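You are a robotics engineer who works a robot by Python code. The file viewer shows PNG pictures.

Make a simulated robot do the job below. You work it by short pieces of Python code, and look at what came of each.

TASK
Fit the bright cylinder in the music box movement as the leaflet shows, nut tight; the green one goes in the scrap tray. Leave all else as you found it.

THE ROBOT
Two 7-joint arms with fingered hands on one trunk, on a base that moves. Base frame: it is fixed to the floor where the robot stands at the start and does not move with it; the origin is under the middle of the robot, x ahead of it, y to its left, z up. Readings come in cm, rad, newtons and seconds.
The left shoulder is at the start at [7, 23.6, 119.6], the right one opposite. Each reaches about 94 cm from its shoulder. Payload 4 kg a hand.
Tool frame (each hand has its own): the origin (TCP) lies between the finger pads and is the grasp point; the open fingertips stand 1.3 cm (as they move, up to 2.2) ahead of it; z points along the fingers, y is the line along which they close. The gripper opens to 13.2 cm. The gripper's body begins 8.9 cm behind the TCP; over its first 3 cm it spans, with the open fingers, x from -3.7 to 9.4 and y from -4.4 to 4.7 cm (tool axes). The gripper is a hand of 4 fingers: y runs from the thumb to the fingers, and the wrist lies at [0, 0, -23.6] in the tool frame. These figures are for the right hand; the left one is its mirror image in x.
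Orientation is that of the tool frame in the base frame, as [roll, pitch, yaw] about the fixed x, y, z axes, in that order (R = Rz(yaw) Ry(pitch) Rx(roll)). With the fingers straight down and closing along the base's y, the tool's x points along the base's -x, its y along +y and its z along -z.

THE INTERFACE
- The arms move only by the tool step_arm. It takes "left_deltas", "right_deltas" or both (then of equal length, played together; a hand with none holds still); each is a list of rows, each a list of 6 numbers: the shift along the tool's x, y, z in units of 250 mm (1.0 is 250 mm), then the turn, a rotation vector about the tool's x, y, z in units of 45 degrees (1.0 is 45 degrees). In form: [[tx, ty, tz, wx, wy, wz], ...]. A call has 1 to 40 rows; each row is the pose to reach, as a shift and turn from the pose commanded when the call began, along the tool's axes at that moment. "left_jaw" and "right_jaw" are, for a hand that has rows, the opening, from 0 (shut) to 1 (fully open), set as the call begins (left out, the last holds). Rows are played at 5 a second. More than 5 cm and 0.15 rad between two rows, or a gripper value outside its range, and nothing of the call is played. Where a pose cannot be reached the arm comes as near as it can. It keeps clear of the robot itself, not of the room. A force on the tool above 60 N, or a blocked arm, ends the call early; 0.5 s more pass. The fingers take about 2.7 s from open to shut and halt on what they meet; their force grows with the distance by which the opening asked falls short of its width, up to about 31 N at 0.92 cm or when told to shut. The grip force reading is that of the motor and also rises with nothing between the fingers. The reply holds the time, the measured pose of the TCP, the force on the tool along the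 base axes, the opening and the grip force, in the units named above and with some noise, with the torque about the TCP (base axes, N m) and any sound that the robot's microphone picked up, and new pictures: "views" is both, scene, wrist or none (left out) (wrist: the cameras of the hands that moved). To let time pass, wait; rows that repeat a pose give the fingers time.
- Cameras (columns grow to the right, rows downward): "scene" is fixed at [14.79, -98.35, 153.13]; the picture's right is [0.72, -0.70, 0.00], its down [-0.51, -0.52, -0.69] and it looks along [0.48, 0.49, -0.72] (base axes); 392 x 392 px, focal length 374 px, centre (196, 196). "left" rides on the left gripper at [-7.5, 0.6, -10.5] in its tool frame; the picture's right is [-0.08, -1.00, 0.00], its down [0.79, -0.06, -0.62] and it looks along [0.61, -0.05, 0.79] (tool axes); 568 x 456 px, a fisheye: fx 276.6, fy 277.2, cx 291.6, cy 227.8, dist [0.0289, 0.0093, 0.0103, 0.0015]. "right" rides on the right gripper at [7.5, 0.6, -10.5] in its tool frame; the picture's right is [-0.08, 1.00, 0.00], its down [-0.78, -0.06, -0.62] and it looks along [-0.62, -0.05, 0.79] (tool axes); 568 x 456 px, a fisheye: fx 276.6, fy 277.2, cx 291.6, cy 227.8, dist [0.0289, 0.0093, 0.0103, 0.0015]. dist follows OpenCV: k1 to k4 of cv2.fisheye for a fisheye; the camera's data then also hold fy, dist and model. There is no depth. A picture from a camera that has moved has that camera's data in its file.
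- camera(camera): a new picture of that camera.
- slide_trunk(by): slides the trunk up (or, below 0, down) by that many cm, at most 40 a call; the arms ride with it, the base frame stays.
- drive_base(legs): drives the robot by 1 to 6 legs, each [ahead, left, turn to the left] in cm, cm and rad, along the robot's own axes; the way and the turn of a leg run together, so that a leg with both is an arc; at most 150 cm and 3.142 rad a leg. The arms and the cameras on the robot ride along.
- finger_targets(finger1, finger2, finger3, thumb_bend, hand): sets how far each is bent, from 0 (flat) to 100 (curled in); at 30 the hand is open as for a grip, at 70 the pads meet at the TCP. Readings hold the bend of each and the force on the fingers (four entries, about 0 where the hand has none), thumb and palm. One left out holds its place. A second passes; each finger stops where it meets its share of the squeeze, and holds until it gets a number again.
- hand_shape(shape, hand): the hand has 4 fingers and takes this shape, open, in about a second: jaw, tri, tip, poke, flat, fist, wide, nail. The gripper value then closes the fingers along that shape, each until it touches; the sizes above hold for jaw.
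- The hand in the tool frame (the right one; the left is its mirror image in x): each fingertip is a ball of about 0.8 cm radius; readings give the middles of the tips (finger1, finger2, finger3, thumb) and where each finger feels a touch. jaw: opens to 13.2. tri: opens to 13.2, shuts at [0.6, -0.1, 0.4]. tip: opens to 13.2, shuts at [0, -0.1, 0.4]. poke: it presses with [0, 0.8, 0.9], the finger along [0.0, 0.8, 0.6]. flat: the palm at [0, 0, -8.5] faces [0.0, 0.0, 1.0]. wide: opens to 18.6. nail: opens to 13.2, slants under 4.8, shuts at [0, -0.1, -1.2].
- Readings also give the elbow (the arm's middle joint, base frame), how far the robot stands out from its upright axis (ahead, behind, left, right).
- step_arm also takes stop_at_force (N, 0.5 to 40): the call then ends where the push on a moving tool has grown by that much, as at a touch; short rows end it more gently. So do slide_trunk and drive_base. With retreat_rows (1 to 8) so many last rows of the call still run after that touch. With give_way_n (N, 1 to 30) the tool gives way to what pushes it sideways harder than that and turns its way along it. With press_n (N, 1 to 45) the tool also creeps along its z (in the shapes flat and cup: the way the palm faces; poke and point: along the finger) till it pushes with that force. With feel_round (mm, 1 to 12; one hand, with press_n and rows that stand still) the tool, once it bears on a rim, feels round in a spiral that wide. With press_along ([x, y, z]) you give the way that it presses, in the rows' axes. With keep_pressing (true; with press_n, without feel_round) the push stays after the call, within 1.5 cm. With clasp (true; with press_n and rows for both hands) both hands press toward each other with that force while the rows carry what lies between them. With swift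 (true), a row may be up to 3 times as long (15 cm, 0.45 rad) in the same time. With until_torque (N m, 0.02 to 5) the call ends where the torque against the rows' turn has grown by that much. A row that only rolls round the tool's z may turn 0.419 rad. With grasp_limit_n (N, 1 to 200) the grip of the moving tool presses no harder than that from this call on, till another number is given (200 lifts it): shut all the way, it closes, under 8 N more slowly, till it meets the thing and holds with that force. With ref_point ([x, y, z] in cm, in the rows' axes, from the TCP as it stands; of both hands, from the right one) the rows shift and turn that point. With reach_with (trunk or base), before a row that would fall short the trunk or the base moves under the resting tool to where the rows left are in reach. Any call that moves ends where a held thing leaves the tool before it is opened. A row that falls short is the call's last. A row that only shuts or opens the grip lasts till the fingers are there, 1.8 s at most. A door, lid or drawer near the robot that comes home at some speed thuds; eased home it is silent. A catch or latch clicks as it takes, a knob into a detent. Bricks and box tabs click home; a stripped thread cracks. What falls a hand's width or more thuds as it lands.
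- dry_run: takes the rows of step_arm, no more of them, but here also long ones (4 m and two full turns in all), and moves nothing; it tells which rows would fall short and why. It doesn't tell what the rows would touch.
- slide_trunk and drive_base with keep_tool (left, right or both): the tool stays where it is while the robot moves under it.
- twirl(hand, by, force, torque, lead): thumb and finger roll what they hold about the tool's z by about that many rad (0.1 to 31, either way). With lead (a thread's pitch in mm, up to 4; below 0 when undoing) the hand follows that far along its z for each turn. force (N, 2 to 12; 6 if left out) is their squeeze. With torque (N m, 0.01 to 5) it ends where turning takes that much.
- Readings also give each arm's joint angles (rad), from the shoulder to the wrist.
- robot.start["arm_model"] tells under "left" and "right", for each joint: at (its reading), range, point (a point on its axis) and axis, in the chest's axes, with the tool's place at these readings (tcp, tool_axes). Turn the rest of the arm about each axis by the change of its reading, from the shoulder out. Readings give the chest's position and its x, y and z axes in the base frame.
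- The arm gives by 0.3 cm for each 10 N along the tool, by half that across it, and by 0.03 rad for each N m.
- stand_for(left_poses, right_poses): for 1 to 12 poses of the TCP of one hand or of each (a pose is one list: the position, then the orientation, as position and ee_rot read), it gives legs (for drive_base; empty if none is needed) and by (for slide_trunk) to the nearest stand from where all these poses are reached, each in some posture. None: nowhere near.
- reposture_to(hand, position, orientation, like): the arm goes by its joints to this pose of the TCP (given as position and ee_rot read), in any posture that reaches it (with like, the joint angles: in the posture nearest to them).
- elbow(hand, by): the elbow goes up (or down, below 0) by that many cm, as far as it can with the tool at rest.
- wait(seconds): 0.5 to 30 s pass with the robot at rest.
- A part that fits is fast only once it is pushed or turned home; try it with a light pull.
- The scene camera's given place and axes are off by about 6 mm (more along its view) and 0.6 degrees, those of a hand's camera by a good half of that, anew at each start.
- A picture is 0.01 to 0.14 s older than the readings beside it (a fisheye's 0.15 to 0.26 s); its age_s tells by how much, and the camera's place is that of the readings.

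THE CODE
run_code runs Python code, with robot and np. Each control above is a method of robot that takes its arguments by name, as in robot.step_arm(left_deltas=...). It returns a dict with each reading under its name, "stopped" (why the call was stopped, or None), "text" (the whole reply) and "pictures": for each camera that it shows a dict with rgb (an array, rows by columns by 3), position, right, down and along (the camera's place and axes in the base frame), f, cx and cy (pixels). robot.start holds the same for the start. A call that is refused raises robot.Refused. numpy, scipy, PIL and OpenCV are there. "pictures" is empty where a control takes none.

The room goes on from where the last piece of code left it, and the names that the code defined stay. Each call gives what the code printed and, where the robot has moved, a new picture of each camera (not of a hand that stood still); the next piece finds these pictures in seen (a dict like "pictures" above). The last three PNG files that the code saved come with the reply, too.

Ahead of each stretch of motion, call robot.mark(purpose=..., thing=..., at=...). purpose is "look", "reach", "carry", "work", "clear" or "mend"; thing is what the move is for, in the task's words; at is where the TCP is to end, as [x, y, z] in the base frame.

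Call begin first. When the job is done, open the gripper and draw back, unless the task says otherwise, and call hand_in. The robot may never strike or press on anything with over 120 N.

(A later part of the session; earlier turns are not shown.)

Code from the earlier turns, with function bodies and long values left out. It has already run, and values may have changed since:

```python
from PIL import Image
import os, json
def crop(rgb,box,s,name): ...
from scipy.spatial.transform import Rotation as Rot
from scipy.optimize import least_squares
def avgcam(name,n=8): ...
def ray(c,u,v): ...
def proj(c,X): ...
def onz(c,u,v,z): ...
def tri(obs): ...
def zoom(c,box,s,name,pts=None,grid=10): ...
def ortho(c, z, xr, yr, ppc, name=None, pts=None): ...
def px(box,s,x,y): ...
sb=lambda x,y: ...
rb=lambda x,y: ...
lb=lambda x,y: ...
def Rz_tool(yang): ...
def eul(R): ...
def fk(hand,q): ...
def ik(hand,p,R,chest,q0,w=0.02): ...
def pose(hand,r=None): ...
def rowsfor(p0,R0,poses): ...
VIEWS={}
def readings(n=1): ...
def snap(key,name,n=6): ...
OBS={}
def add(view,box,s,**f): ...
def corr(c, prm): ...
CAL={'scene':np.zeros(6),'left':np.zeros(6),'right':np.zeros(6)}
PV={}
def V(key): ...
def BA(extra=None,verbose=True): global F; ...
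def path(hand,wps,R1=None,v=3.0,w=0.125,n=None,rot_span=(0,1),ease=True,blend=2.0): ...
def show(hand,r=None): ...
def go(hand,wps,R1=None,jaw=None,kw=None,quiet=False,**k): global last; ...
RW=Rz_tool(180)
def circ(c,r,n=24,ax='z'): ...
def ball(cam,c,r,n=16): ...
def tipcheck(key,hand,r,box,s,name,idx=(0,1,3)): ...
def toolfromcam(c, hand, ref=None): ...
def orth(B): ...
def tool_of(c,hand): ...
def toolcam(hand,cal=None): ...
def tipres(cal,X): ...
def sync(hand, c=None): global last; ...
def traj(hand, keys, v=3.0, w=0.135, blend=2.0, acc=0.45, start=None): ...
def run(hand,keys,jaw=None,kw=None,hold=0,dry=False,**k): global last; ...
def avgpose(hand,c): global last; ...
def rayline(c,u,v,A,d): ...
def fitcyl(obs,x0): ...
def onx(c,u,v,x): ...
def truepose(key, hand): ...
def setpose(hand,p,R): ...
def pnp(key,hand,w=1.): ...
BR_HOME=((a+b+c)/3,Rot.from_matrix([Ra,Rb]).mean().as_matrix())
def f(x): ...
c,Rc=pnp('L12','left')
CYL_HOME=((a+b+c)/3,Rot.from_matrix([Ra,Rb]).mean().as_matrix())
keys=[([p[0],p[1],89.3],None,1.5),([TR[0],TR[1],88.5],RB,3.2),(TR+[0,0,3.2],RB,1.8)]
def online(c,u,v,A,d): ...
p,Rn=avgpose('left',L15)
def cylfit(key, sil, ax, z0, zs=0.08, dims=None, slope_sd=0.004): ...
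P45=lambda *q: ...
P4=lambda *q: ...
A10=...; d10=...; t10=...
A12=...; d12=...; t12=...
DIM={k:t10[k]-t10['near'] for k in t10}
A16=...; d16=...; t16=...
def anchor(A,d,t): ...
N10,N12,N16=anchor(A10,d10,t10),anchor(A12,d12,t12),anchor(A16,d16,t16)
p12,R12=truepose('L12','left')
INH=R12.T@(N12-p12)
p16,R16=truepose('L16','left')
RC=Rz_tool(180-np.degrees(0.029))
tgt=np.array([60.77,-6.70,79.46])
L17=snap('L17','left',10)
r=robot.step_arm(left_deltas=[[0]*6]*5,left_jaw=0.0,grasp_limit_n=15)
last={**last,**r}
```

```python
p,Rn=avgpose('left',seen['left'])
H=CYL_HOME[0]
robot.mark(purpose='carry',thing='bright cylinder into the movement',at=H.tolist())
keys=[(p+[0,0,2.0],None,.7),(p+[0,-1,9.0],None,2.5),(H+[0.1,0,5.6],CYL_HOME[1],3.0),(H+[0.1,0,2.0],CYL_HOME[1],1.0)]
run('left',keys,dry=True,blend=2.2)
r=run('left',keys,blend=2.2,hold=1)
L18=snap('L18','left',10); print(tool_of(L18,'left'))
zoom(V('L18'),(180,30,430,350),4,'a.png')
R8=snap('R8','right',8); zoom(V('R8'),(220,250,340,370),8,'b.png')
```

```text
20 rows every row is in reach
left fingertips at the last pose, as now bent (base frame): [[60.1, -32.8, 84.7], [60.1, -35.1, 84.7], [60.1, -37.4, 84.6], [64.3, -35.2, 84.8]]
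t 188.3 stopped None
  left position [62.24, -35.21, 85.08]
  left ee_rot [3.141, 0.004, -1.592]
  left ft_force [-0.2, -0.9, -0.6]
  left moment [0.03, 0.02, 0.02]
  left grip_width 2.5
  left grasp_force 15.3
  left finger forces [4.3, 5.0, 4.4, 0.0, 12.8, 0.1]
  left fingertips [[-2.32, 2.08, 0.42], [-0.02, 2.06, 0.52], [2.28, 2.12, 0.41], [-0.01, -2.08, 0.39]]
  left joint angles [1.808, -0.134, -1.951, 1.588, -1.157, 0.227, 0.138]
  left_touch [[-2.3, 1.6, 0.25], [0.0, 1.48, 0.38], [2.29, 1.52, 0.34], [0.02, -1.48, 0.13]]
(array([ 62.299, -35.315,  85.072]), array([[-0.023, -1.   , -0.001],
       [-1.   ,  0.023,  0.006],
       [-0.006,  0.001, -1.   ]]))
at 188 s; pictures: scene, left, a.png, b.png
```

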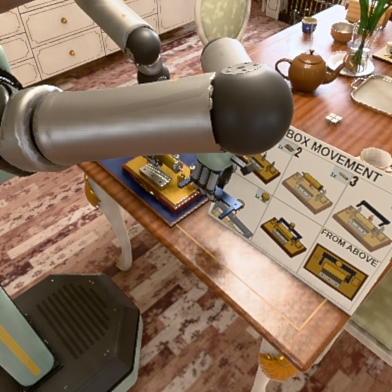

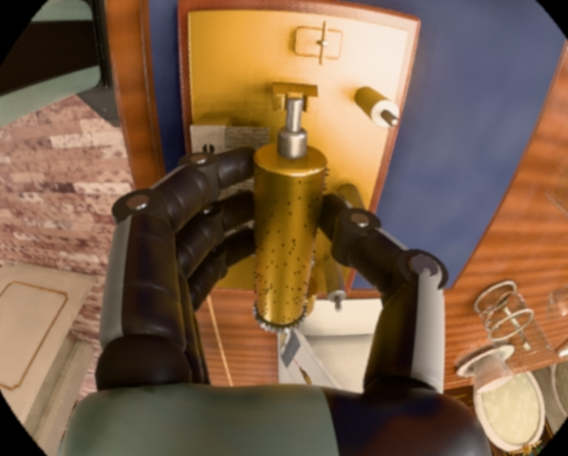

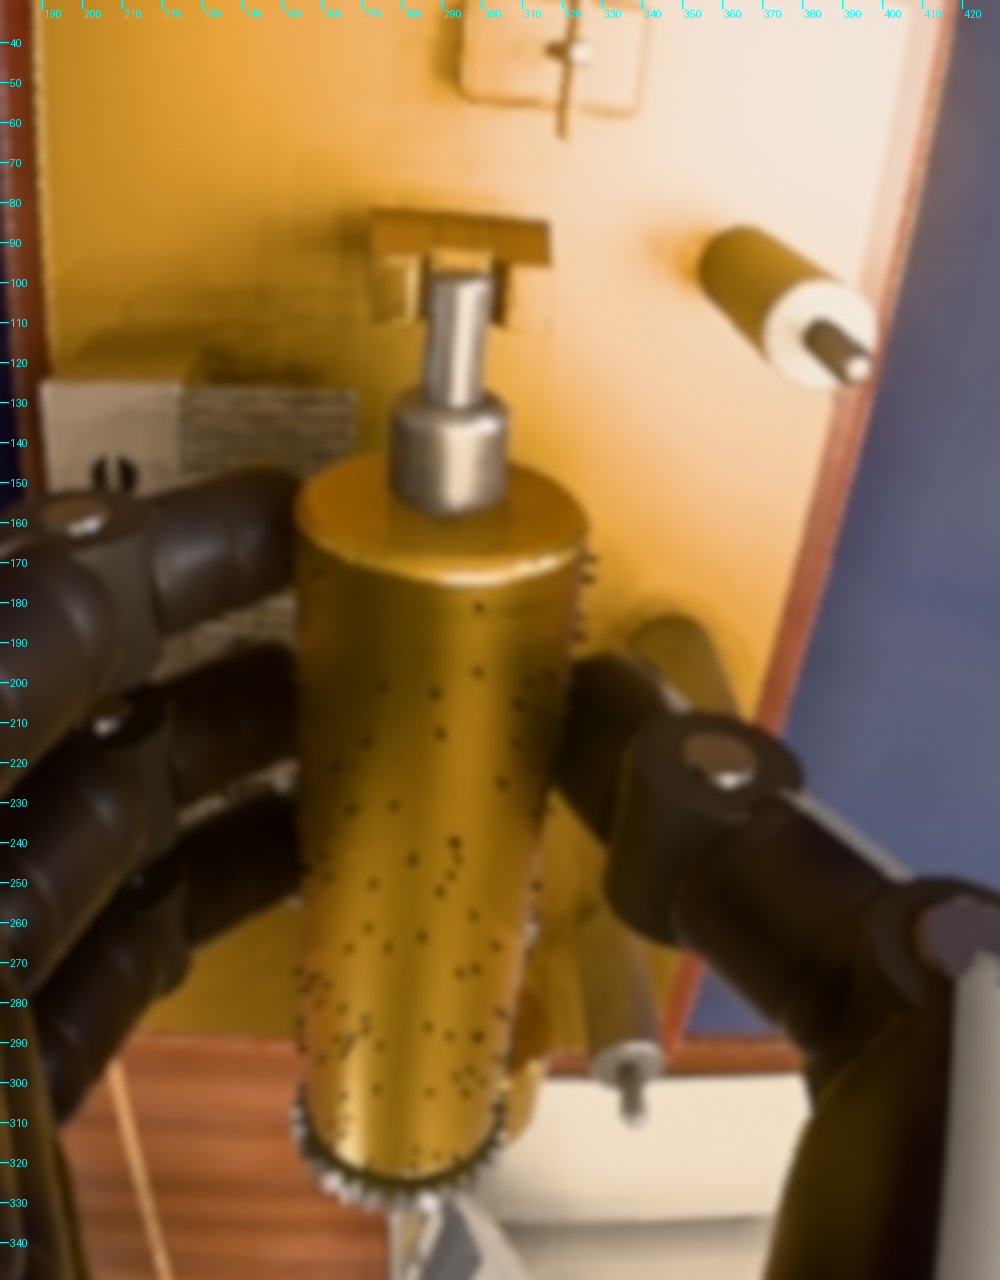

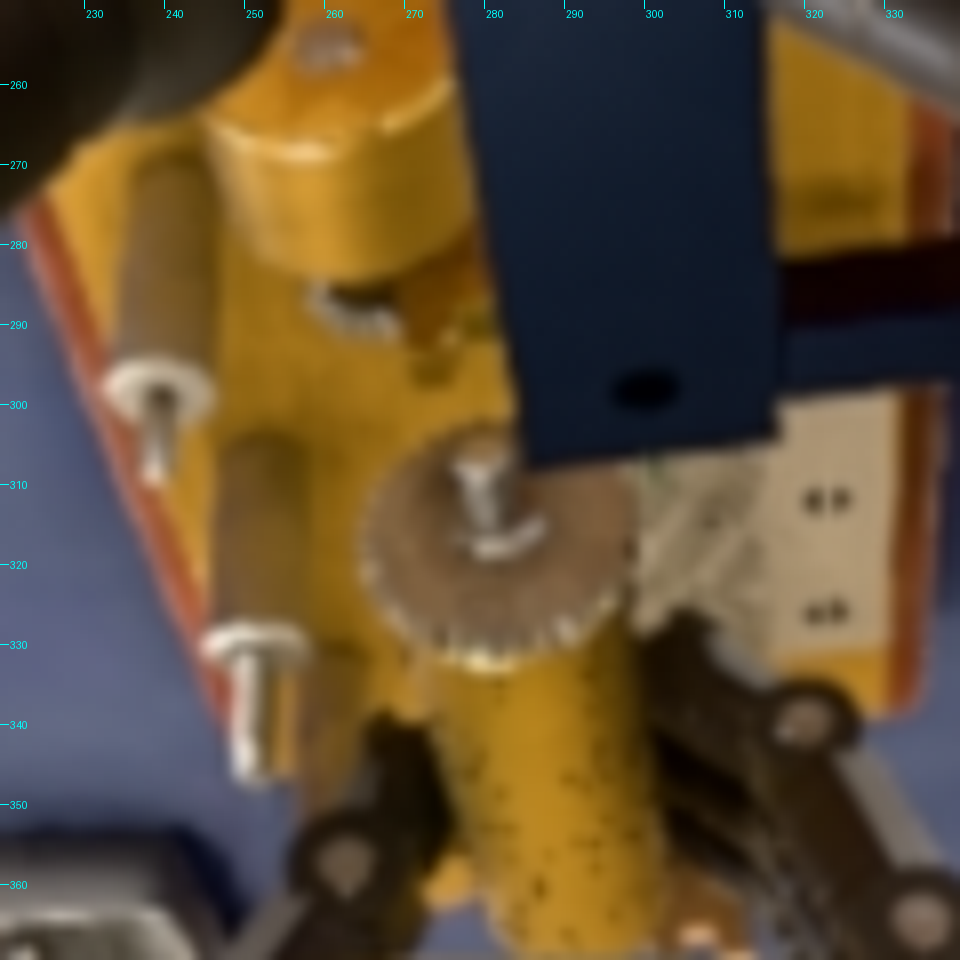

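```python
add('L12',(180,30),4,k1=(358,236),k2=(567,250),k3=(361,305),k4=(575,317),postL=(887,398),postR=(645,1165))
add('L13',(180,30),4,gov=(576,54),pinL=(841,353),pinR=(632,1088),k1=(372,205),k2=(546,216),k3=(374,249),k4=(548,260),postL=(803,322),cL=(54,371),s3=(126,464),postR=(625,1037))
add('L18',(180,30),4,gov=(580,53),pinL=(858,369),pinR=(634,1112),k1=(369,208),k2=(549,221),k3=(370,255),k4=(551,266),postL=(820,334),cL=(41,381),s3=(114,476),postR=(628,1064))
add('L10',(180,30),4.5,k1=(414,232),k2=(595,243),k3=(416,277),k4=(596,288),postL=(865,350),postR=(694,1120))
add('R7',(180,220),7,postR=(421,552),pinR=(416,628),stud=(505,886),s1=(1003,646),s2=(1002,746))
import inspect
def BA2(verbose=True):
    global F
    from collections import Counter
    cnt=Counter(k for _,k in OBS); feats=[k for k in cnt if cnt[k]>=2]
    vs=sorted({v for v,k in OBS if k in feats and VIEWS[v]['name']!='scene'})
    X0=np.array([F[k] if k in F else tri([(V(v),)+tuple(OBS[(v,k)]) for v,kk in OBS if kk==k])[0] for k in feats])
    names=['scene','left','right']
    def unpack(x):
        return {n:x[6*i:6*i+6] for i,n in enumerate(names)},{v:x[18+6*i:24+6*i] for i,v in enumerate(vs)},x[18+6*len(vs):].reshape(-1,3)
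    by={}
    for (v,k),uv in OBS.items():
        if k in feats: by.setdefault(v,[]).append((feats.index(k),uv))
    by={v:(np.array([i for i,_ in l]),np.array([uv for _,uv in l])) for v,l in by.items()}
    def f(x):
        cal,pv,X=unpack(x); r=[]
        for v,(ii,uv) in by.items():
            c=corr(VIEWS[v],cal[VIEWS[v]['name']]); c=corr(c,pv[v]) if v in pv else c
            r.append(((proj(c,X[ii])-uv)/.45).ravel())
        r.append(cal['scene']/np.r_[.6,.6,1.,.011,.011,.011])
        for n in names[1:]: r.append(cal[n]/np.r_[.3,.3,.5,.006,.006,.006])
        for v in vs: r.append(pv[v]/np.r_[.08,.08,.08,.0015,.0015,.0015])
        r.append(tipres(cal,X)); return np.concatenate(r)
    x0=np.r_[np.concatenate([CAL[n] for n in names]),np.concatenate([PV.get(v,np.zeros(6)) for v in vs]),X0.ravel()]
    s=least_squares(f,x0,loss='soft_l1',f_scale=2.,x_scale='jac',max_nfev=25)
    cal,pv,X=unpack(s.x); CAL.update(cal); PV.update(pv); F=dict(zip(feats,X))
    n=sum(len(i) for i,_ in by.values()); print('rms',np.sqrt(np.mean(s.fun[:2*n]**2))*.45)
    if verbose: print({k:v.round(2).tolist() for k,v in F.items()}); print(CAL)
BA2()
A12,d12,t12=cylfit('L12',[P4(*q) for q in [(315,510),(314,900),(313,1060),(599,520),(545,860),(510,1080)]],dict(tip=P4(478,272),col=P4(466,415),far=P4(408,1168)),82.84,.02)
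DIM={k:t12[k]-t12['col'] for k in t12}
p12,R12=truepose('L12','left'); p18,R18=truepose('L18','left'); print(p12,p18)
A18,d18,t18=cylfit('L18',[P4(*q) for q in [(296,510),(302,900),(305,1060),(589,525),(538,860),(504,1080)]],dict(tip=P4(460,271),col=P4(452,417),far=P4(402,1180)),p18[2]-.2,.15,DIM,slope_sd=.01)
N12,N18=anchor(A12,d12,t12),anchor(A18,d18,t18); print(N12,N18,'left end err',N18-N12,'right end err',(N18-12.5*d18)-(N12-12.5*d12))
print('block',F['k3'],F['k4'],(F['k3']+F['k4'])/2)
```

```text
rms 0.9996423187678638
{'nut': [66.35, -37.13, 86.77], 'pinR': [66.2, -43.73, 84.51], 'pinL': [66.53, -30.6, 84.63], 's1': [57.49, -40.34, 81.62], 's2': [57.57, -36.94, 81.63], 's3': [57.64, -33.57, 81.59], 'pFR': [55.92, -47.87, 79.46], 'mFR': [52.23, -49.99, 77.05], 'cR': [56.47, -41.77, 81.6], 'cL': [56.69, -32.15, 81.55], 'bBR': [67.26, -44.74, 84.31], 'pBL': [68.48, -26.2, 79.6], 'pFL': [56.27, -26.01, 79.52], 'bBL': [67.6, -29.65, 84.35], 'bFR': [65.05, -44.71, 84.28], 'bFL': [65.46, -29.61, 84.38], 'aR1': [60.99, -44.09, 84.22], 'aR2': [61.04, -43.19, 84.35], 'aL1': [61.38, -30.02, 84.26], 'aL2': [61.33, -30.94, 84.23], 'axL': [62.38, -29.84, 83.15], 'gov': [63.38, -27.72, 83.6], 'bax': [60.66, -15.87, 79.47], 'tF': [72.57, -19.61, 79.63], 'stud': [66.35, -37.12, 85.31], 'pnut': [66.49, -20.52, 79.3], 'k1': [61.04, -30.11, 79.66], 'k2': [63.59, -30.14, 79.72], 'k3': [61.31, -30.05, 83.65], 'k4': [63.32, -30.17, 83.15], 'postL': [66.49, -30.57, 83.43], 'postR': [66.24, -43.88, 83.23]}
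{'scene': array([-0.107,  0.402,  0.17 , -0.014, -0.002,  0.008]), 'left': array([ 0.132, -0.005, -0.162, -0.003,  0.003,  0.006]), 'right': array([ 0.136,  0.141, -0.56 ,  0.005, -0.008,  0.001])}
L12 A [ 62.274 -35.32   82.839] d [ 0.018  1.    -0.002] {'tip': np.float64(5.48), 'col': np.float64(4.15), 'far': np.float64(-7.02)} res [-1.  -0.8  1.6 -0.9 -0.7  1.5 -0.  -0.5]
[ 62.233 -35.298  83.044] [ 62.267 -35.341  85.264]
L18 A [ 62.166 -35.315  85.252] d [ 0.014  1.    -0.006] {'tip': np.float64(5.46), 'col': np.float64(4.13), 'far': np.float64(-7.04)} res [ 0.1 -0.5  0.9  0.1 -0.4  0.8  1.3 -0.6  0.1 -0.  -0.1]
[ 62.35  -31.168  82.831] [ 62.225 -31.185  85.225] left end err [-0.125 -0.018  2.394] right end err [-0.072 -0.018  2.45 ]
block [ 61.308 -30.054  83.65 ] [ 63.321 -30.172  83.153] [ 62.315 -30.113  83.402]
at 188 s; pictures: none, as the robot has not moved
```

```python
bad=[]
for (v,k),uv in OBS.items():
    if k in F:
        e=proj(V(v),F[k])-uv
        if np.hypot(*e)>1.5: print(v,k,e); bad.append((v,k,np.hypot(*e)))
for v,k,e in bad:
    if e>2.2: del OBS[(v,k)]
BA2(False)
p12,R12=truepose('L12','left'); p18,R18=truepose('L18','left'); print(p12,p18)
A12,d12,t12=cylfit('L12',[P4(*q) for q in [(315,510),(314,900),(313,1060),(599,520),(545,860),(510,1080)]],dict(tip=P4(478,272),col=P4(466,415),far=P4(408,1168)),p12[2]-.25,.02)
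DIM={k:t12[k]-t12['col'] for k in t12}
A18,d18,t18=cylfit('L18',[P4(*q) for q in [(296,510),(302,900),(305,1060),(589,525),(538,860),(504,1080)]],dict(tip=P4(460,271),col=P4(452,417),far=P4(402,1180)),p18[2]-.2,.15,DIM,slope_sd=.01)
N12,N18=anchor(A12,d12,t12),anchor(A18,d18,t18); print(N12,N18,'left end err',N18-N12,'right end err',(N18-12.5*d18)-(N12-12.5*d12))
print('block',F['k3'],F['k4'],(F['k3']+F['k4'])/2,(F['k1']+F['k2'])/2)
```

```text
L4 bBR [1.672 0.172]
R7 s1 [  0.038 -14.217]
R7 s2 [  0.115 -11.872]
rms 0.31700116336199946
[ 62.237 -35.298  83.062] [ 62.27  -35.341  85.278]
L12 A [ 62.287 -35.32   82.815] d [ 0.018  1.    -0.002] {'tip': np.float64(5.48), 'col': np.float64(4.14), 'far': np.float64(-7.09)} res [-0.8 -0.5  1.9 -0.7 -0.5  1.8  0.2 -0.6]
L18 A [ 62.177 -35.315  85.255] d [ 0.013  1.    -0.004] {'tip': np.float64(5.47), 'col': np.float64(4.13), 'far': np.float64(-7.1)} res [ 0.1 -0.3  1.1  0.1 -0.2  1.   1.2 -0.4 -0.1 -0.   0.1]
[ 62.361 -31.183  82.805] [ 62.232 -31.184  85.238] left end err [-0.128 -0.001  2.433] right end err [-0.074 -0.002  2.454]
block [ 61.317 -30.049  83.688] [ 63.329 -30.169  83.181] [ 62.323 -30.109  83.434] [ 62.328 -30.12   79.738]
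at 188 s; pictures: none, as the robot has not moved
```

```python
p,Rn=avgpose('left',L18)
r=run('left',[(p+[0.09,0,-0.7],None,.35),(p+[0.09,0,-2.7],None,.2)],blend=.3,kw=dict(stop_at_force=3))
L19=snap('L19','left',10); print(tool_of(L19,'left'))
zoom(V('L19'),(180,30,430,350),4,'a.png')
R9=snap('R9','right',8); 
zoom(V('R9'),(240,270,320,360),7,'t.png'); a=Image.open('t.png').copy(); zoom(V('R7'),(240,270,320,360),7,'t.png'); b=Image.open('t.png').copy(); os.remove('t.png')
o=Image.new('RGB',(1120,630)); o.paste(a,(0,0)); o.paste(b,(560,0)); o.save('b.png')
```

```text
t 191.3 stopped stopped in row 13 (left hand): the force on the tool changed by as much as was asked; the commanded pose now lies on the row's line, as far along as the tool got
  left position [62.3, -35.27, 82.95]
  left ee_rot [3.141, 0.004, -1.592]
  left ft_force [-1.1, 1.4, 0.0]
  left moment [0.0, -0.01, -0.05]
  left grip_width 2.52
  left grasp_force 14.9
  left finger forces [4.4, 5.5, 5.0, 0.0, 12.9, 0.1]
  left fingertips [[-2.32, 2.08, 0.42], [-0.02, 2.06, 0.52], [2.28, 2.12, 0.41], [-0.04, -2.15, 0.3]]
  left joint angles [1.77, -0.145, -1.979, 1.566, -1.136, 0.197, 0.126]
  stopped in row 13 (left hand) the force on the tool changed by as much as was asked; the commanded pose now lies on the row's line, as far along as the tool got
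  left_touch [[-2.33, 1.59, 0.34], [0.07, 1.63, 0.42], [2.3, 1.65, 0.27], [-0.02, -1.4, 0.03]]
(array([ 62.208, -35.347,  83.077]), array([[-0.025, -1.   , -0.001],
       [-1.   ,  0.025,  0.004],
       [-0.004,  0.001, -1.   ]]))
at 191 s; pictures: scene, left, a.png, b.png
```

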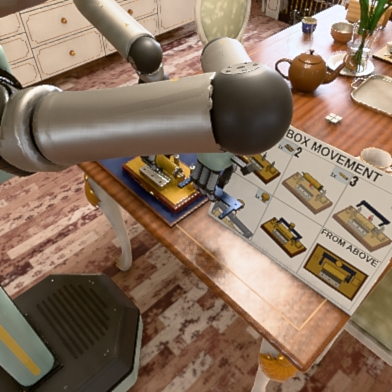

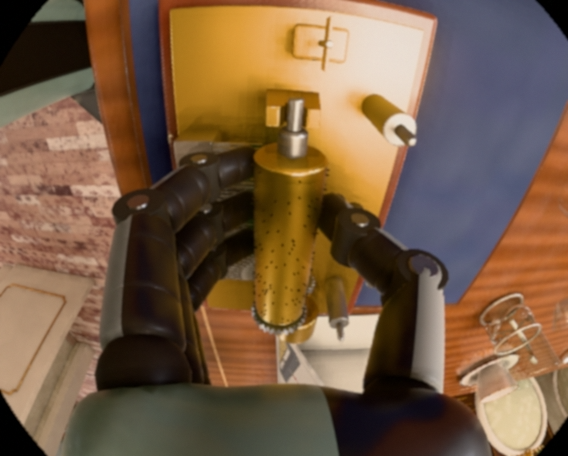

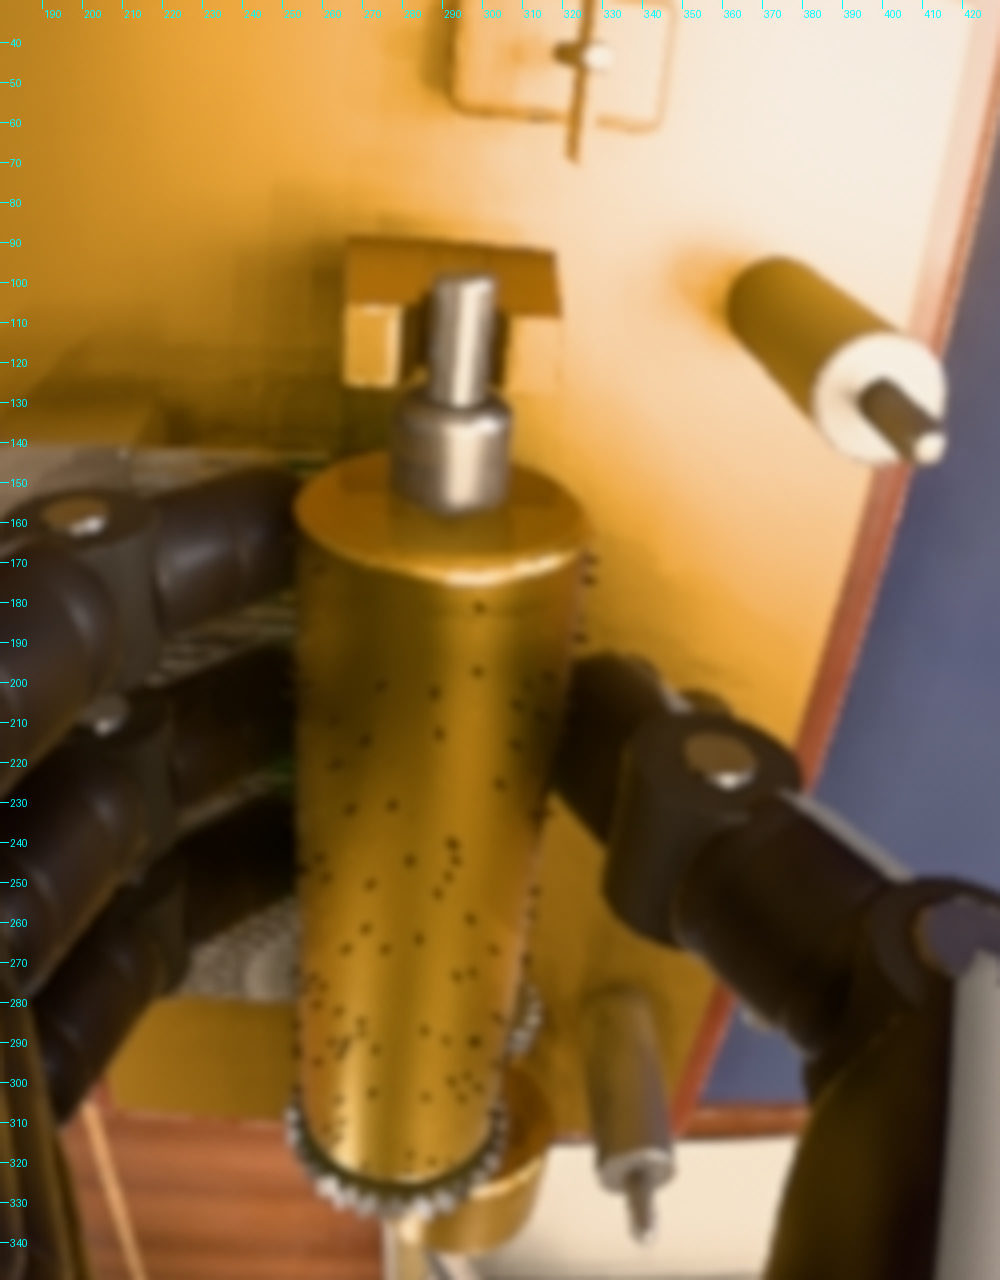

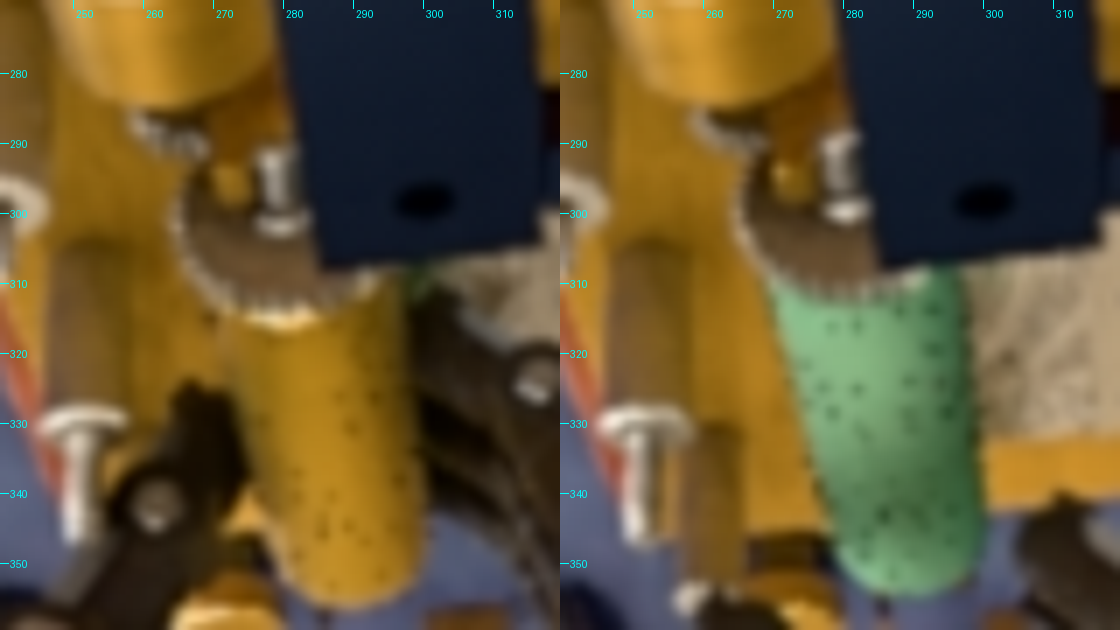

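```python
p,Rn=avgpose('left',L19)
robot.mark(purpose='clear',thing='bright cylinder',at=[p[0],p[1],88.])
rows=[[0]*6]*4+traj('left',[(p+[-0.05,0,1.5],None,.6),([p[0]-.05,p[1],88.0],None,1.5)],blend=1)
r=robot.step_arm(left_deltas=rows,left_jaw=0.28); last={**last,**r}; show('left')
L20=snap('L20','left',10); print(tool_of(L20,'left'))
zoom(V('L20'),(180,30,420,310),4.5,'a.png')
R10=snap('R10','right',10); 
def side(keys,box,s,name):
    ims=[]
    for k in keys:
        zoom(V(k),box,s,'t.png'); ims.append(Image.open('t.png').copy())
    os.remove('t.png'); o=Image.new('RGB',(sum(i.width for i in ims),ims[0].height))
    for i,im in enumerate(ims): o.paste(im,(i*im.width,0))
    o.save(name)
side(['R10','R7'],(240,270,320,360),7,'b.png')
```

```text
t 194.8 stopped None
  left position [62.33, -35.02, 88.07]
  left ee_rot [3.141, 0.003, -1.592]
  left ft_force [0.5, -0.7, -0.1]
  left moment [-0.01, -0.03, 0.02]
  left grip_width 3.61
  left grasp_force 0.0
  left finger forces [0.0, 0.1, 0.1, 0.0, 0.0, 0.0]
  left fingertips [[-2.25, 2.69, 0.52], [-0.01, 2.71, 0.48], [2.28, 2.6, 0.54], [0.03, -2.72, 0.36]]
  left joint angles [1.852, -0.115, -1.904, 1.606, -1.197, 0.264, 0.138]
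(array([ 62.354, -35.201,  87.911]), array([[-0.02 , -1.   , -0.001],
       [-1.   ,  0.02 ,  0.004],
       [-0.004,  0.001, -1.   ]]))
at 195 s; pictures: scene, left, a.png, b.png
```

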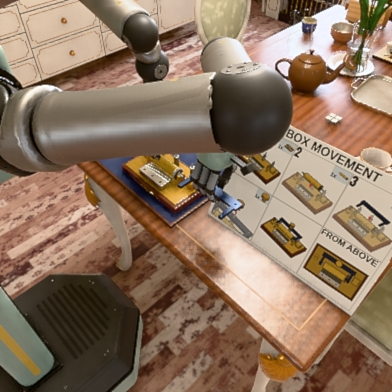

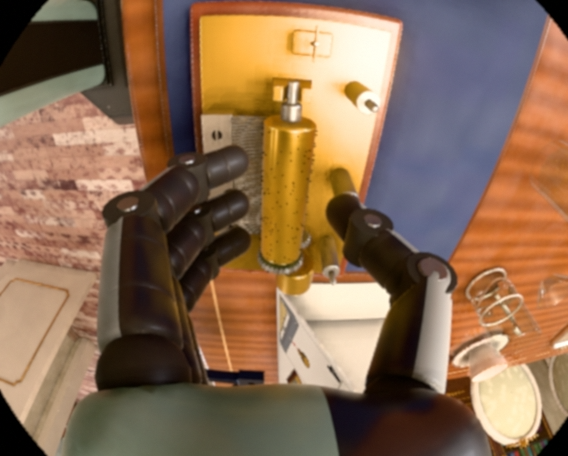

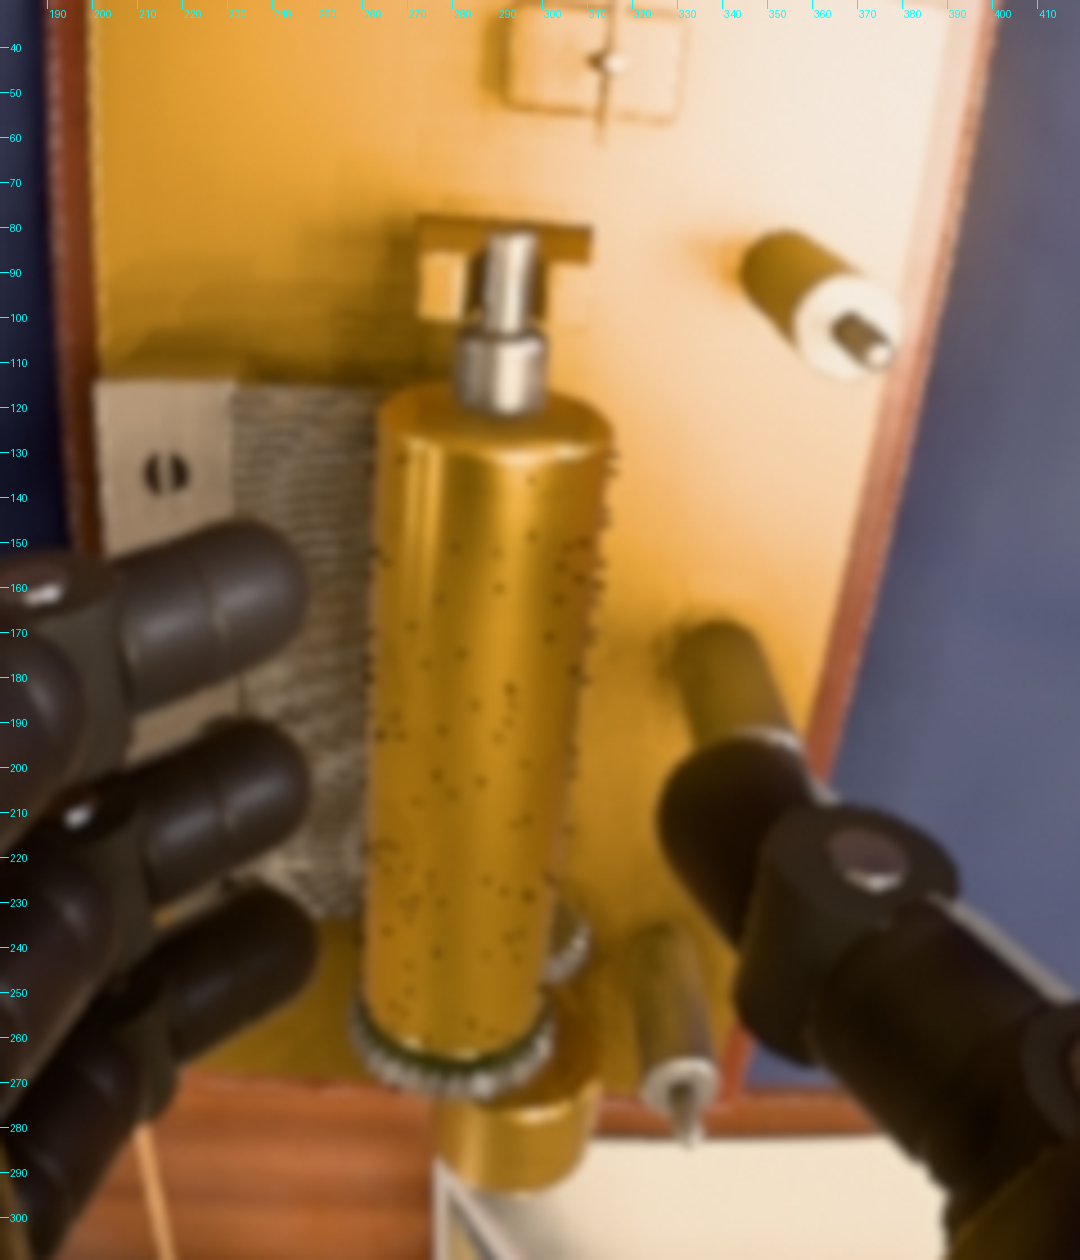

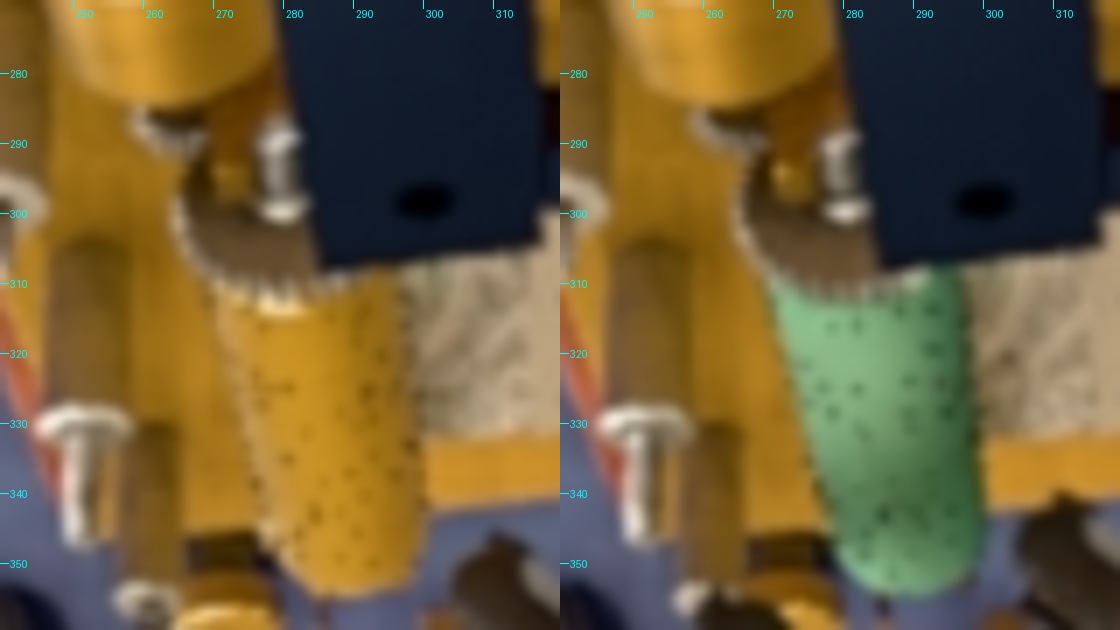

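```python
avgpose('left',L20); avgpose('right',R10)
HB,RHB=BR_HOME
ll=traj('left',[([F['pnut'][0],F['pnut'][1],88.0],RW)],v=2.6)
rr=[[0]*6]*1+traj('right',[(HB+[0,0,6.0],RHB,2.2),(HB+[0,0,2.4],RHB,.8)],blend=2.5)
n=max(len(rr),len(ll))+1; rr+=[rr[-1]]*(n-len(rr)); ll+=[ll[-1]]*(n-len(ll)); print(n)
print(robot.dry_run(right_deltas=rr,left_deltas=ll)['text'])
robot.mark(purpose='carry',thing='bridge back onto its pins',at=HB.tolist())
r=robot.step_arm(right_deltas=rr,left_deltas=ll); last={**last,**r}; show('right'); print(r['left_position'])
R11=snap('R11','right',10); print(tool_of(R11,'right')); L21=snap('L21','left',10)
zoom(V('R11'),(190,20,440,310),4.5,'a.png')
zoom(V('L21'),(200,220,340,380),7,'b.png')
```

```text
18
every row is in reach
left fingertips at the last pose, as now bent (base frame): [[63.8, -18.3, 87.6], [63.8, -20.6, 87.6], [63.9, -22.9, 87.6], [69.3, -20.6, 87.7]]
right fingertips at the last pose, as now bent (base frame): [[64.6, -39.4, 86.5], [64.7, -37.1, 86.5], [64.7, -34.8, 86.5], [68.1, -37.2, 86.4]]
t 198.4 stopped None
  right position [66.18, -37.2, 86.79]
  right ee_rot [3.065, 0.002, -1.595]
  right ft_force [-0.3, 0.0, -1.6]
  right moment [-0.01, -0.03, 0.02]
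  right grip_width 1.86
  right grasp_force 20.5
  right finger forces [5.5, 5.6, 5.6, 0.0, 16.8, 0.0]
  right fingertips [[2.3, 1.55, 0.47], [-0.02, 1.54, 0.5], [-2.32, 1.58, 0.62], [-0.03, -1.77, 0.29]]
  right joint angles [1.913, 0.443, -2.096, 1.871, -1.136, 0.258, -0.166]
[66.41, -20.46, 88.17]
(array([ 66.306, -37.042,  86.626]), array([[-0.023, -0.997, -0.076],
       [-1.   ,  0.023,  0.003],
       [-0.001,  0.076, -0.997]]))
at 198 s; pictures: scene, right, left, a.png, b.png
```

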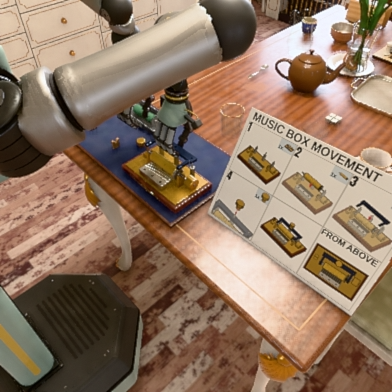

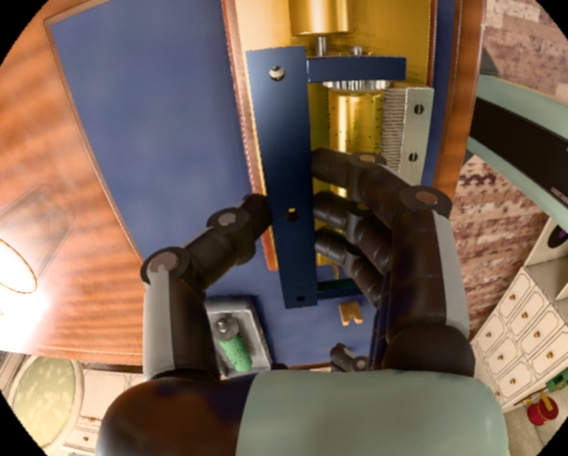

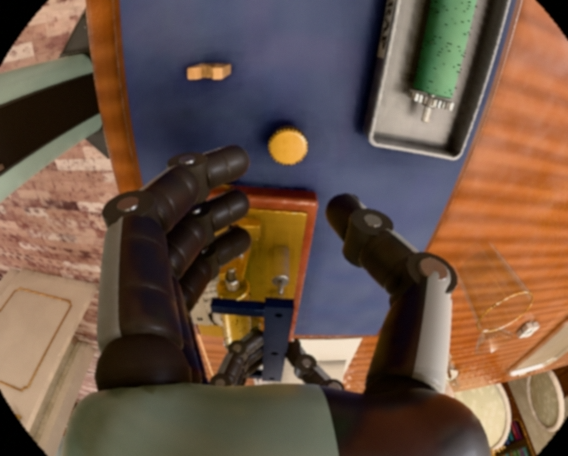

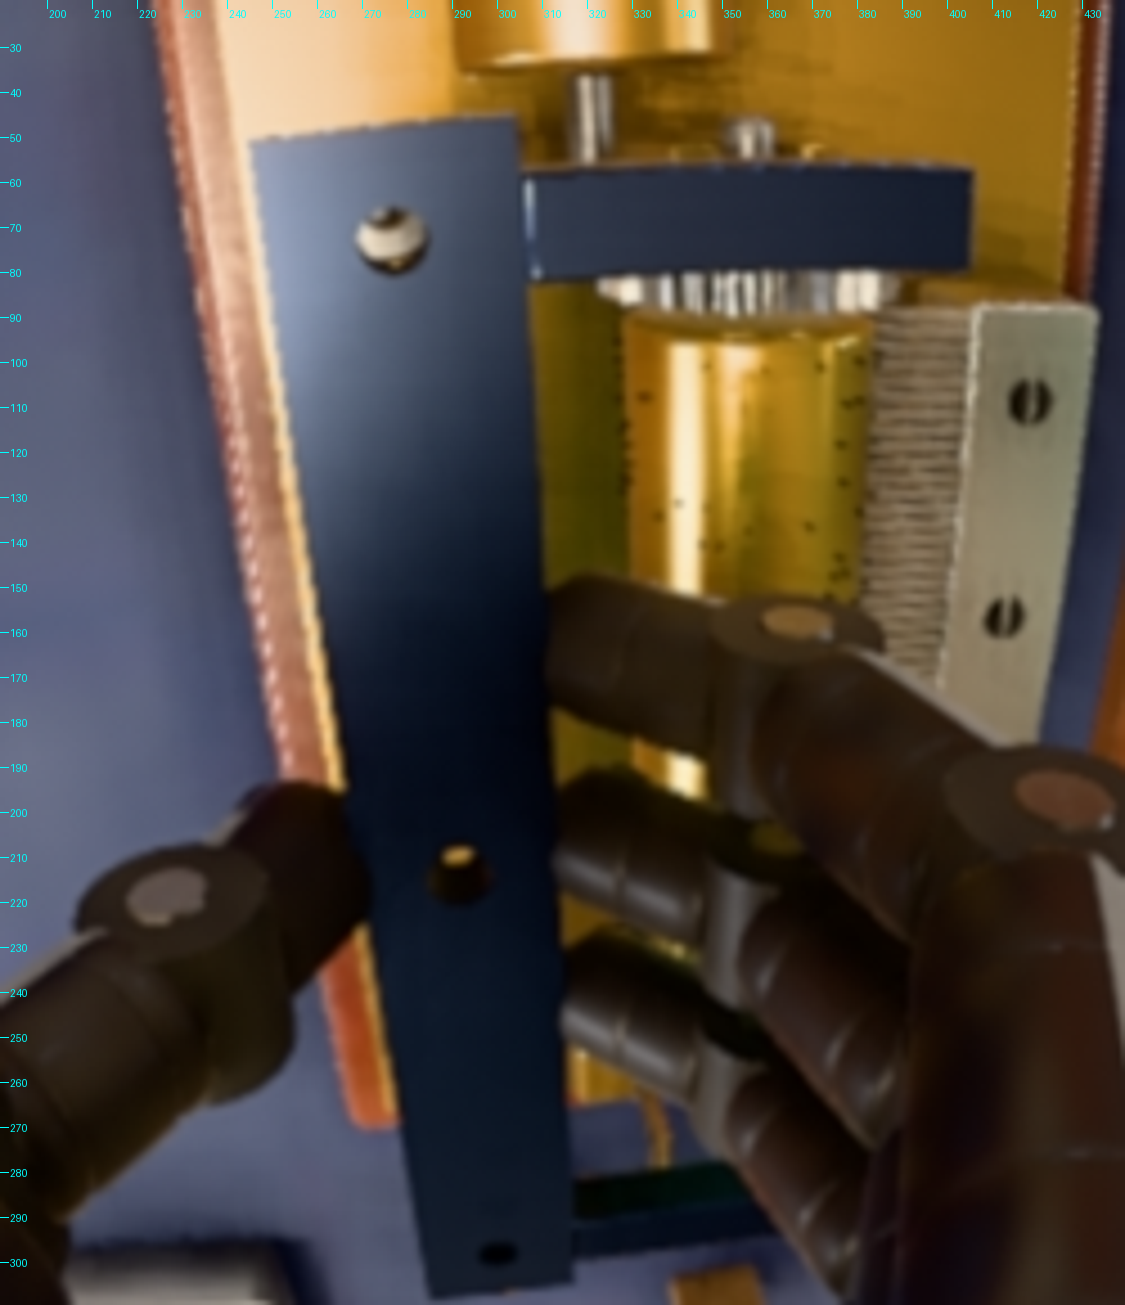

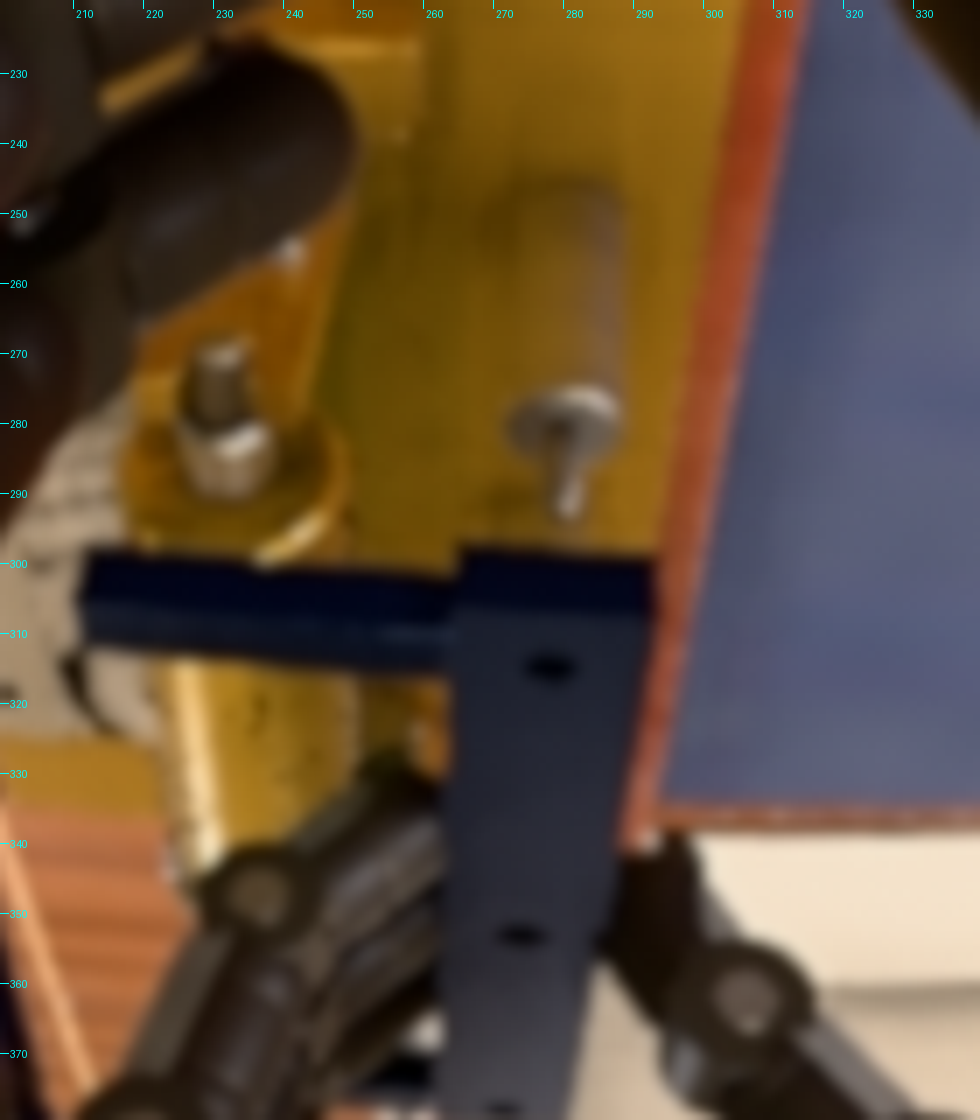

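```python
def darkblob(key,uv,rad=7):
    g=VIEWS[key]['rgb'].mean(2); u,v=uv
    for i in range(6):
        U,Vv=np.meshgrid(np.arange(int(u)-rad-2,int(u)+rad+3),np.arange(int(v)-rad-2,int(v)+rad+3))
        m=np.hypot(U-u,Vv-v)<=rad; ring=(~m)&(np.hypot(U-u,Vv-v)<rad+2); bg=np.median(g[Vv,U][ring])
        w=np.clip(bg*.85-g[Vv,U],0,None)*m; u,v=(w*U).sum()/w.sum(),(w*Vv).sum()/w.sum()
    return u,v
for key in ('R3','R4','R5','R6','R11'):
    for k in ('s1','s2'):
        uv=darkblob(key,proj(V(key),F[k]),8); OBS[(key,k)]=uv; print(key,k,np.round(uv,1),np.round(proj(V(key),F[k])-uv,1))
def tiles(spec,s,name,ncol=4,half=14):
    W=2*half*s; o=Image.new('RGB',(W*ncol,W*((len(spec)+ncol-1)//ncol)))
    for i,(key,uv) in enumerate(spec):
        u,v=int(round(uv[0])),int(round(uv[1])); zoom(V(key),(u-half,v-half,u+half,v+half),s,'t.png',grid=5)
        o.paste(Image.open('t.png'),((i%ncol)*W,(i//ncol)*W)); print(i,key,(u-half,v-half))
    os.remove('t.png'); o.save(name)
mBR=onz(V('R11'),50,22,76.95); print(mBR)
tiles([(key,proj(V(key),X)) for key in ('R5','R6','R11') for X in (mBR,F['cR'],F['pBL'],F['bax']+[0,0,0])],10,'a.png')
```

```text
R3 s1 [417.9 111.8] [0.1 0.2]
R3 s2 [412.2 159.5] [0.2 0.1]
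R4 s1 [439.8 121.2] [-0.5 -0.5]
R4 s2 [431.  173.6] [-0.3 -0.7]
R5 s1 [438.9 122.8] [-1.  -0.8]
R5 s2 [429.9 175.5] [-0.6 -0.9]
R6 s1 [417.7 108.7] [-2.3 -1. ]
R6 s2 [412.  155.9] [-2.  -1.3]
R11 s1 [418.2 108.8] [0.6 1. ]
R11 s2 [412.5 157. ] [0.4 1.2]
[ 82.279 -50.889  76.95 ]
0 R5 (16, 10)
1 R5 (441, 84)
2 R5 (263, 274)
3 R5 (343, 319)
4 R6 (43, 7)
5 R6 (416, 73)
6 R6 (262, 250)
7 R6 (337, 299)
8 R11 (36, 8)
9 R11 (420, 74)
10 R11 (261, 255)
11 R11 (338, 304)
at 198 s; pictures: a.png
```

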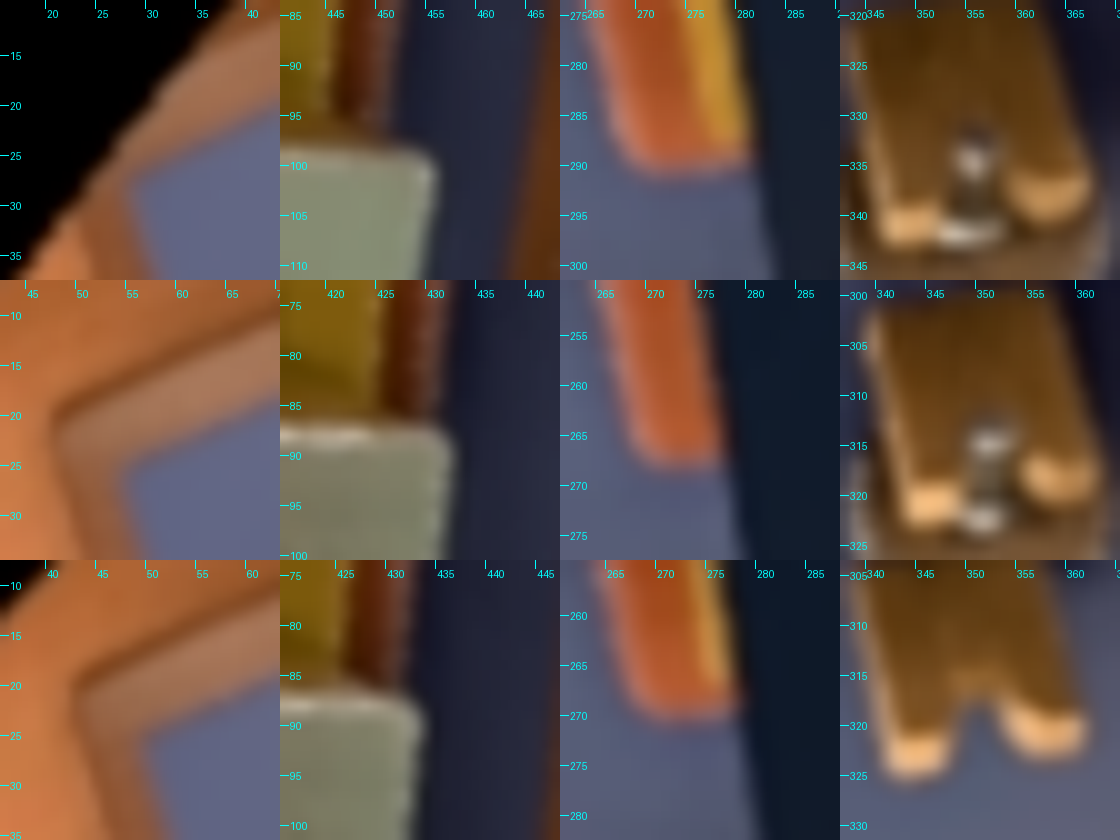

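```python
add('R5',(16,10),10,mBR=(128,184)); add('R5',(441,84),10,cR=(438-280,150)); add('R5',(263,274),10,wBL=(632-560,178))
add('R6',(43,7),10,mBR=(121,473-280)); add('R6',(416,73),10,cR=(455-280,424-280)); add('R6',(262,250),10,wBL=(637-560,468-280))
add('R11',(36,8),10,mBR=(138,740-560)); add('R11',(420,74),10,cR=(425-280,697-560)); add('R11',(261,255),10,wBL=(638-560,720-560))
add('R3',(190,20),4.5,wBL=(360,1132)); add('R4',(190,20),4.5,wBL=(367,1213))
OBS[('R2','mBR')]=(118.5,104.5)
del OBS[('R2','mBR')]
for key,q in (('R3',(596,92)),('R4',(650,77)),('R5',(638,84)),('R6',(597,80)),('R11',(592,72))): add(key,(190,20),4.5,shaft=q)
BA2(False)
for key in ('R3','R4','R5','R6','R11'):
    p,R=truepose(key,'right'); print(key,p,np.degrees(Rot.from_matrix(R@truepose('R5','right')[1].T).as_rotvec()),[ (k,np.round(proj(V(key),F[k])-uv,1).tolist()) for (v,k),uv in OBS.items() if v==key and k in ('s1','s2','cR','mBR','wBL','shaft')])
p5,Q5=truepose('R5','right'); p11,Q11=truepose('R11','right')
for k,key in (('pinL','pinL'),('pinR','pinR'),('stud','stud')):
    X=np.r_[F[k][:2],83.6]; print(k,(p11+Q11@Q5.T@(X-p5))-X)
print('hole in R5 vs pin', onz(V('R5'),*px((190,20),4.5,396,243),84.3),F['pinR'],F['pinL'],F['stud'])
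print('left view of hole',onz(V('L21'),*px((200,220),7,550,667),84.3+p11[2]-p5[2]),onz(V('L21'),*px((200,220),7,569,512),84.55))
```

```text
rms 0.3086400947964277
R3 [ 66.358 -37.246  86.985] [-0.392 -0.635  0.03 ] [('s1', [0.3, 0.3]), ('s2', [0.3, 0.2]), ('wBL', [0.1, 0.1]), ('shaft', [0.1, 0.3])]
R4 [ 66.569 -37.125  84.466] [0.121 0.058 0.035] [('s1', [-0.1, -0.2]), ('s2', [-0.1, -0.3]), ('wBL', [-0.0, 0.2]), ('shaft', [0.0, 0.0])]
R5 [ 66.414 -37.172  84.342] [0. 0. 0.] [('s1', [-0.4, -0.3]), ('s2', [-0.2, -0.3]), ('mBR', [0.0, 0.3]), ('cR', [-0.1, -0.2]), ('wBL', [-0.1, -0.2]), ('shaft', [0.0, -0.3])]
R6 [ 66.455 -37.097  87.169] [-0.045 -0.162  0.087] [('s1', [-0.2, -0.0]), ('s2', [-0.1, 0.0]), ('mBR', [-0.0, -0.3]), ('cR', [-0.3, 0.4]), ('wBL', [0.3, -0.3]), ('shaft', [0.1, -0.1])]
R11 [ 66.329 -37.011  86.762] [-0.044 -0.057  0.044] [('s1', [0.3, 0.0]), ('s2', [0.1, 0.1]), ('mBR', [-0.0, -0.0]), ('cR', [0.0, -0.2]), ('wBL', [-0.2, 0.2]), ('shaft', [-0.2, 0.1])]
pinL [-0.089  0.161  2.415]
pinR [-0.079  0.16   2.425]
stud [-0.084  0.16   2.42 ]
hole in R5 vs pin [ 66.21  -43.744  84.3  ] [ 66.207 -43.735  84.552] [ 66.54  -30.604  84.64 ] [ 66.358 -37.147  85.343]
left view of hole [ 66.405 -30.75   86.72 ] [ 66.561 -30.729  84.55 ]
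at 198 s; pictures: none, as the robot has not moved
```

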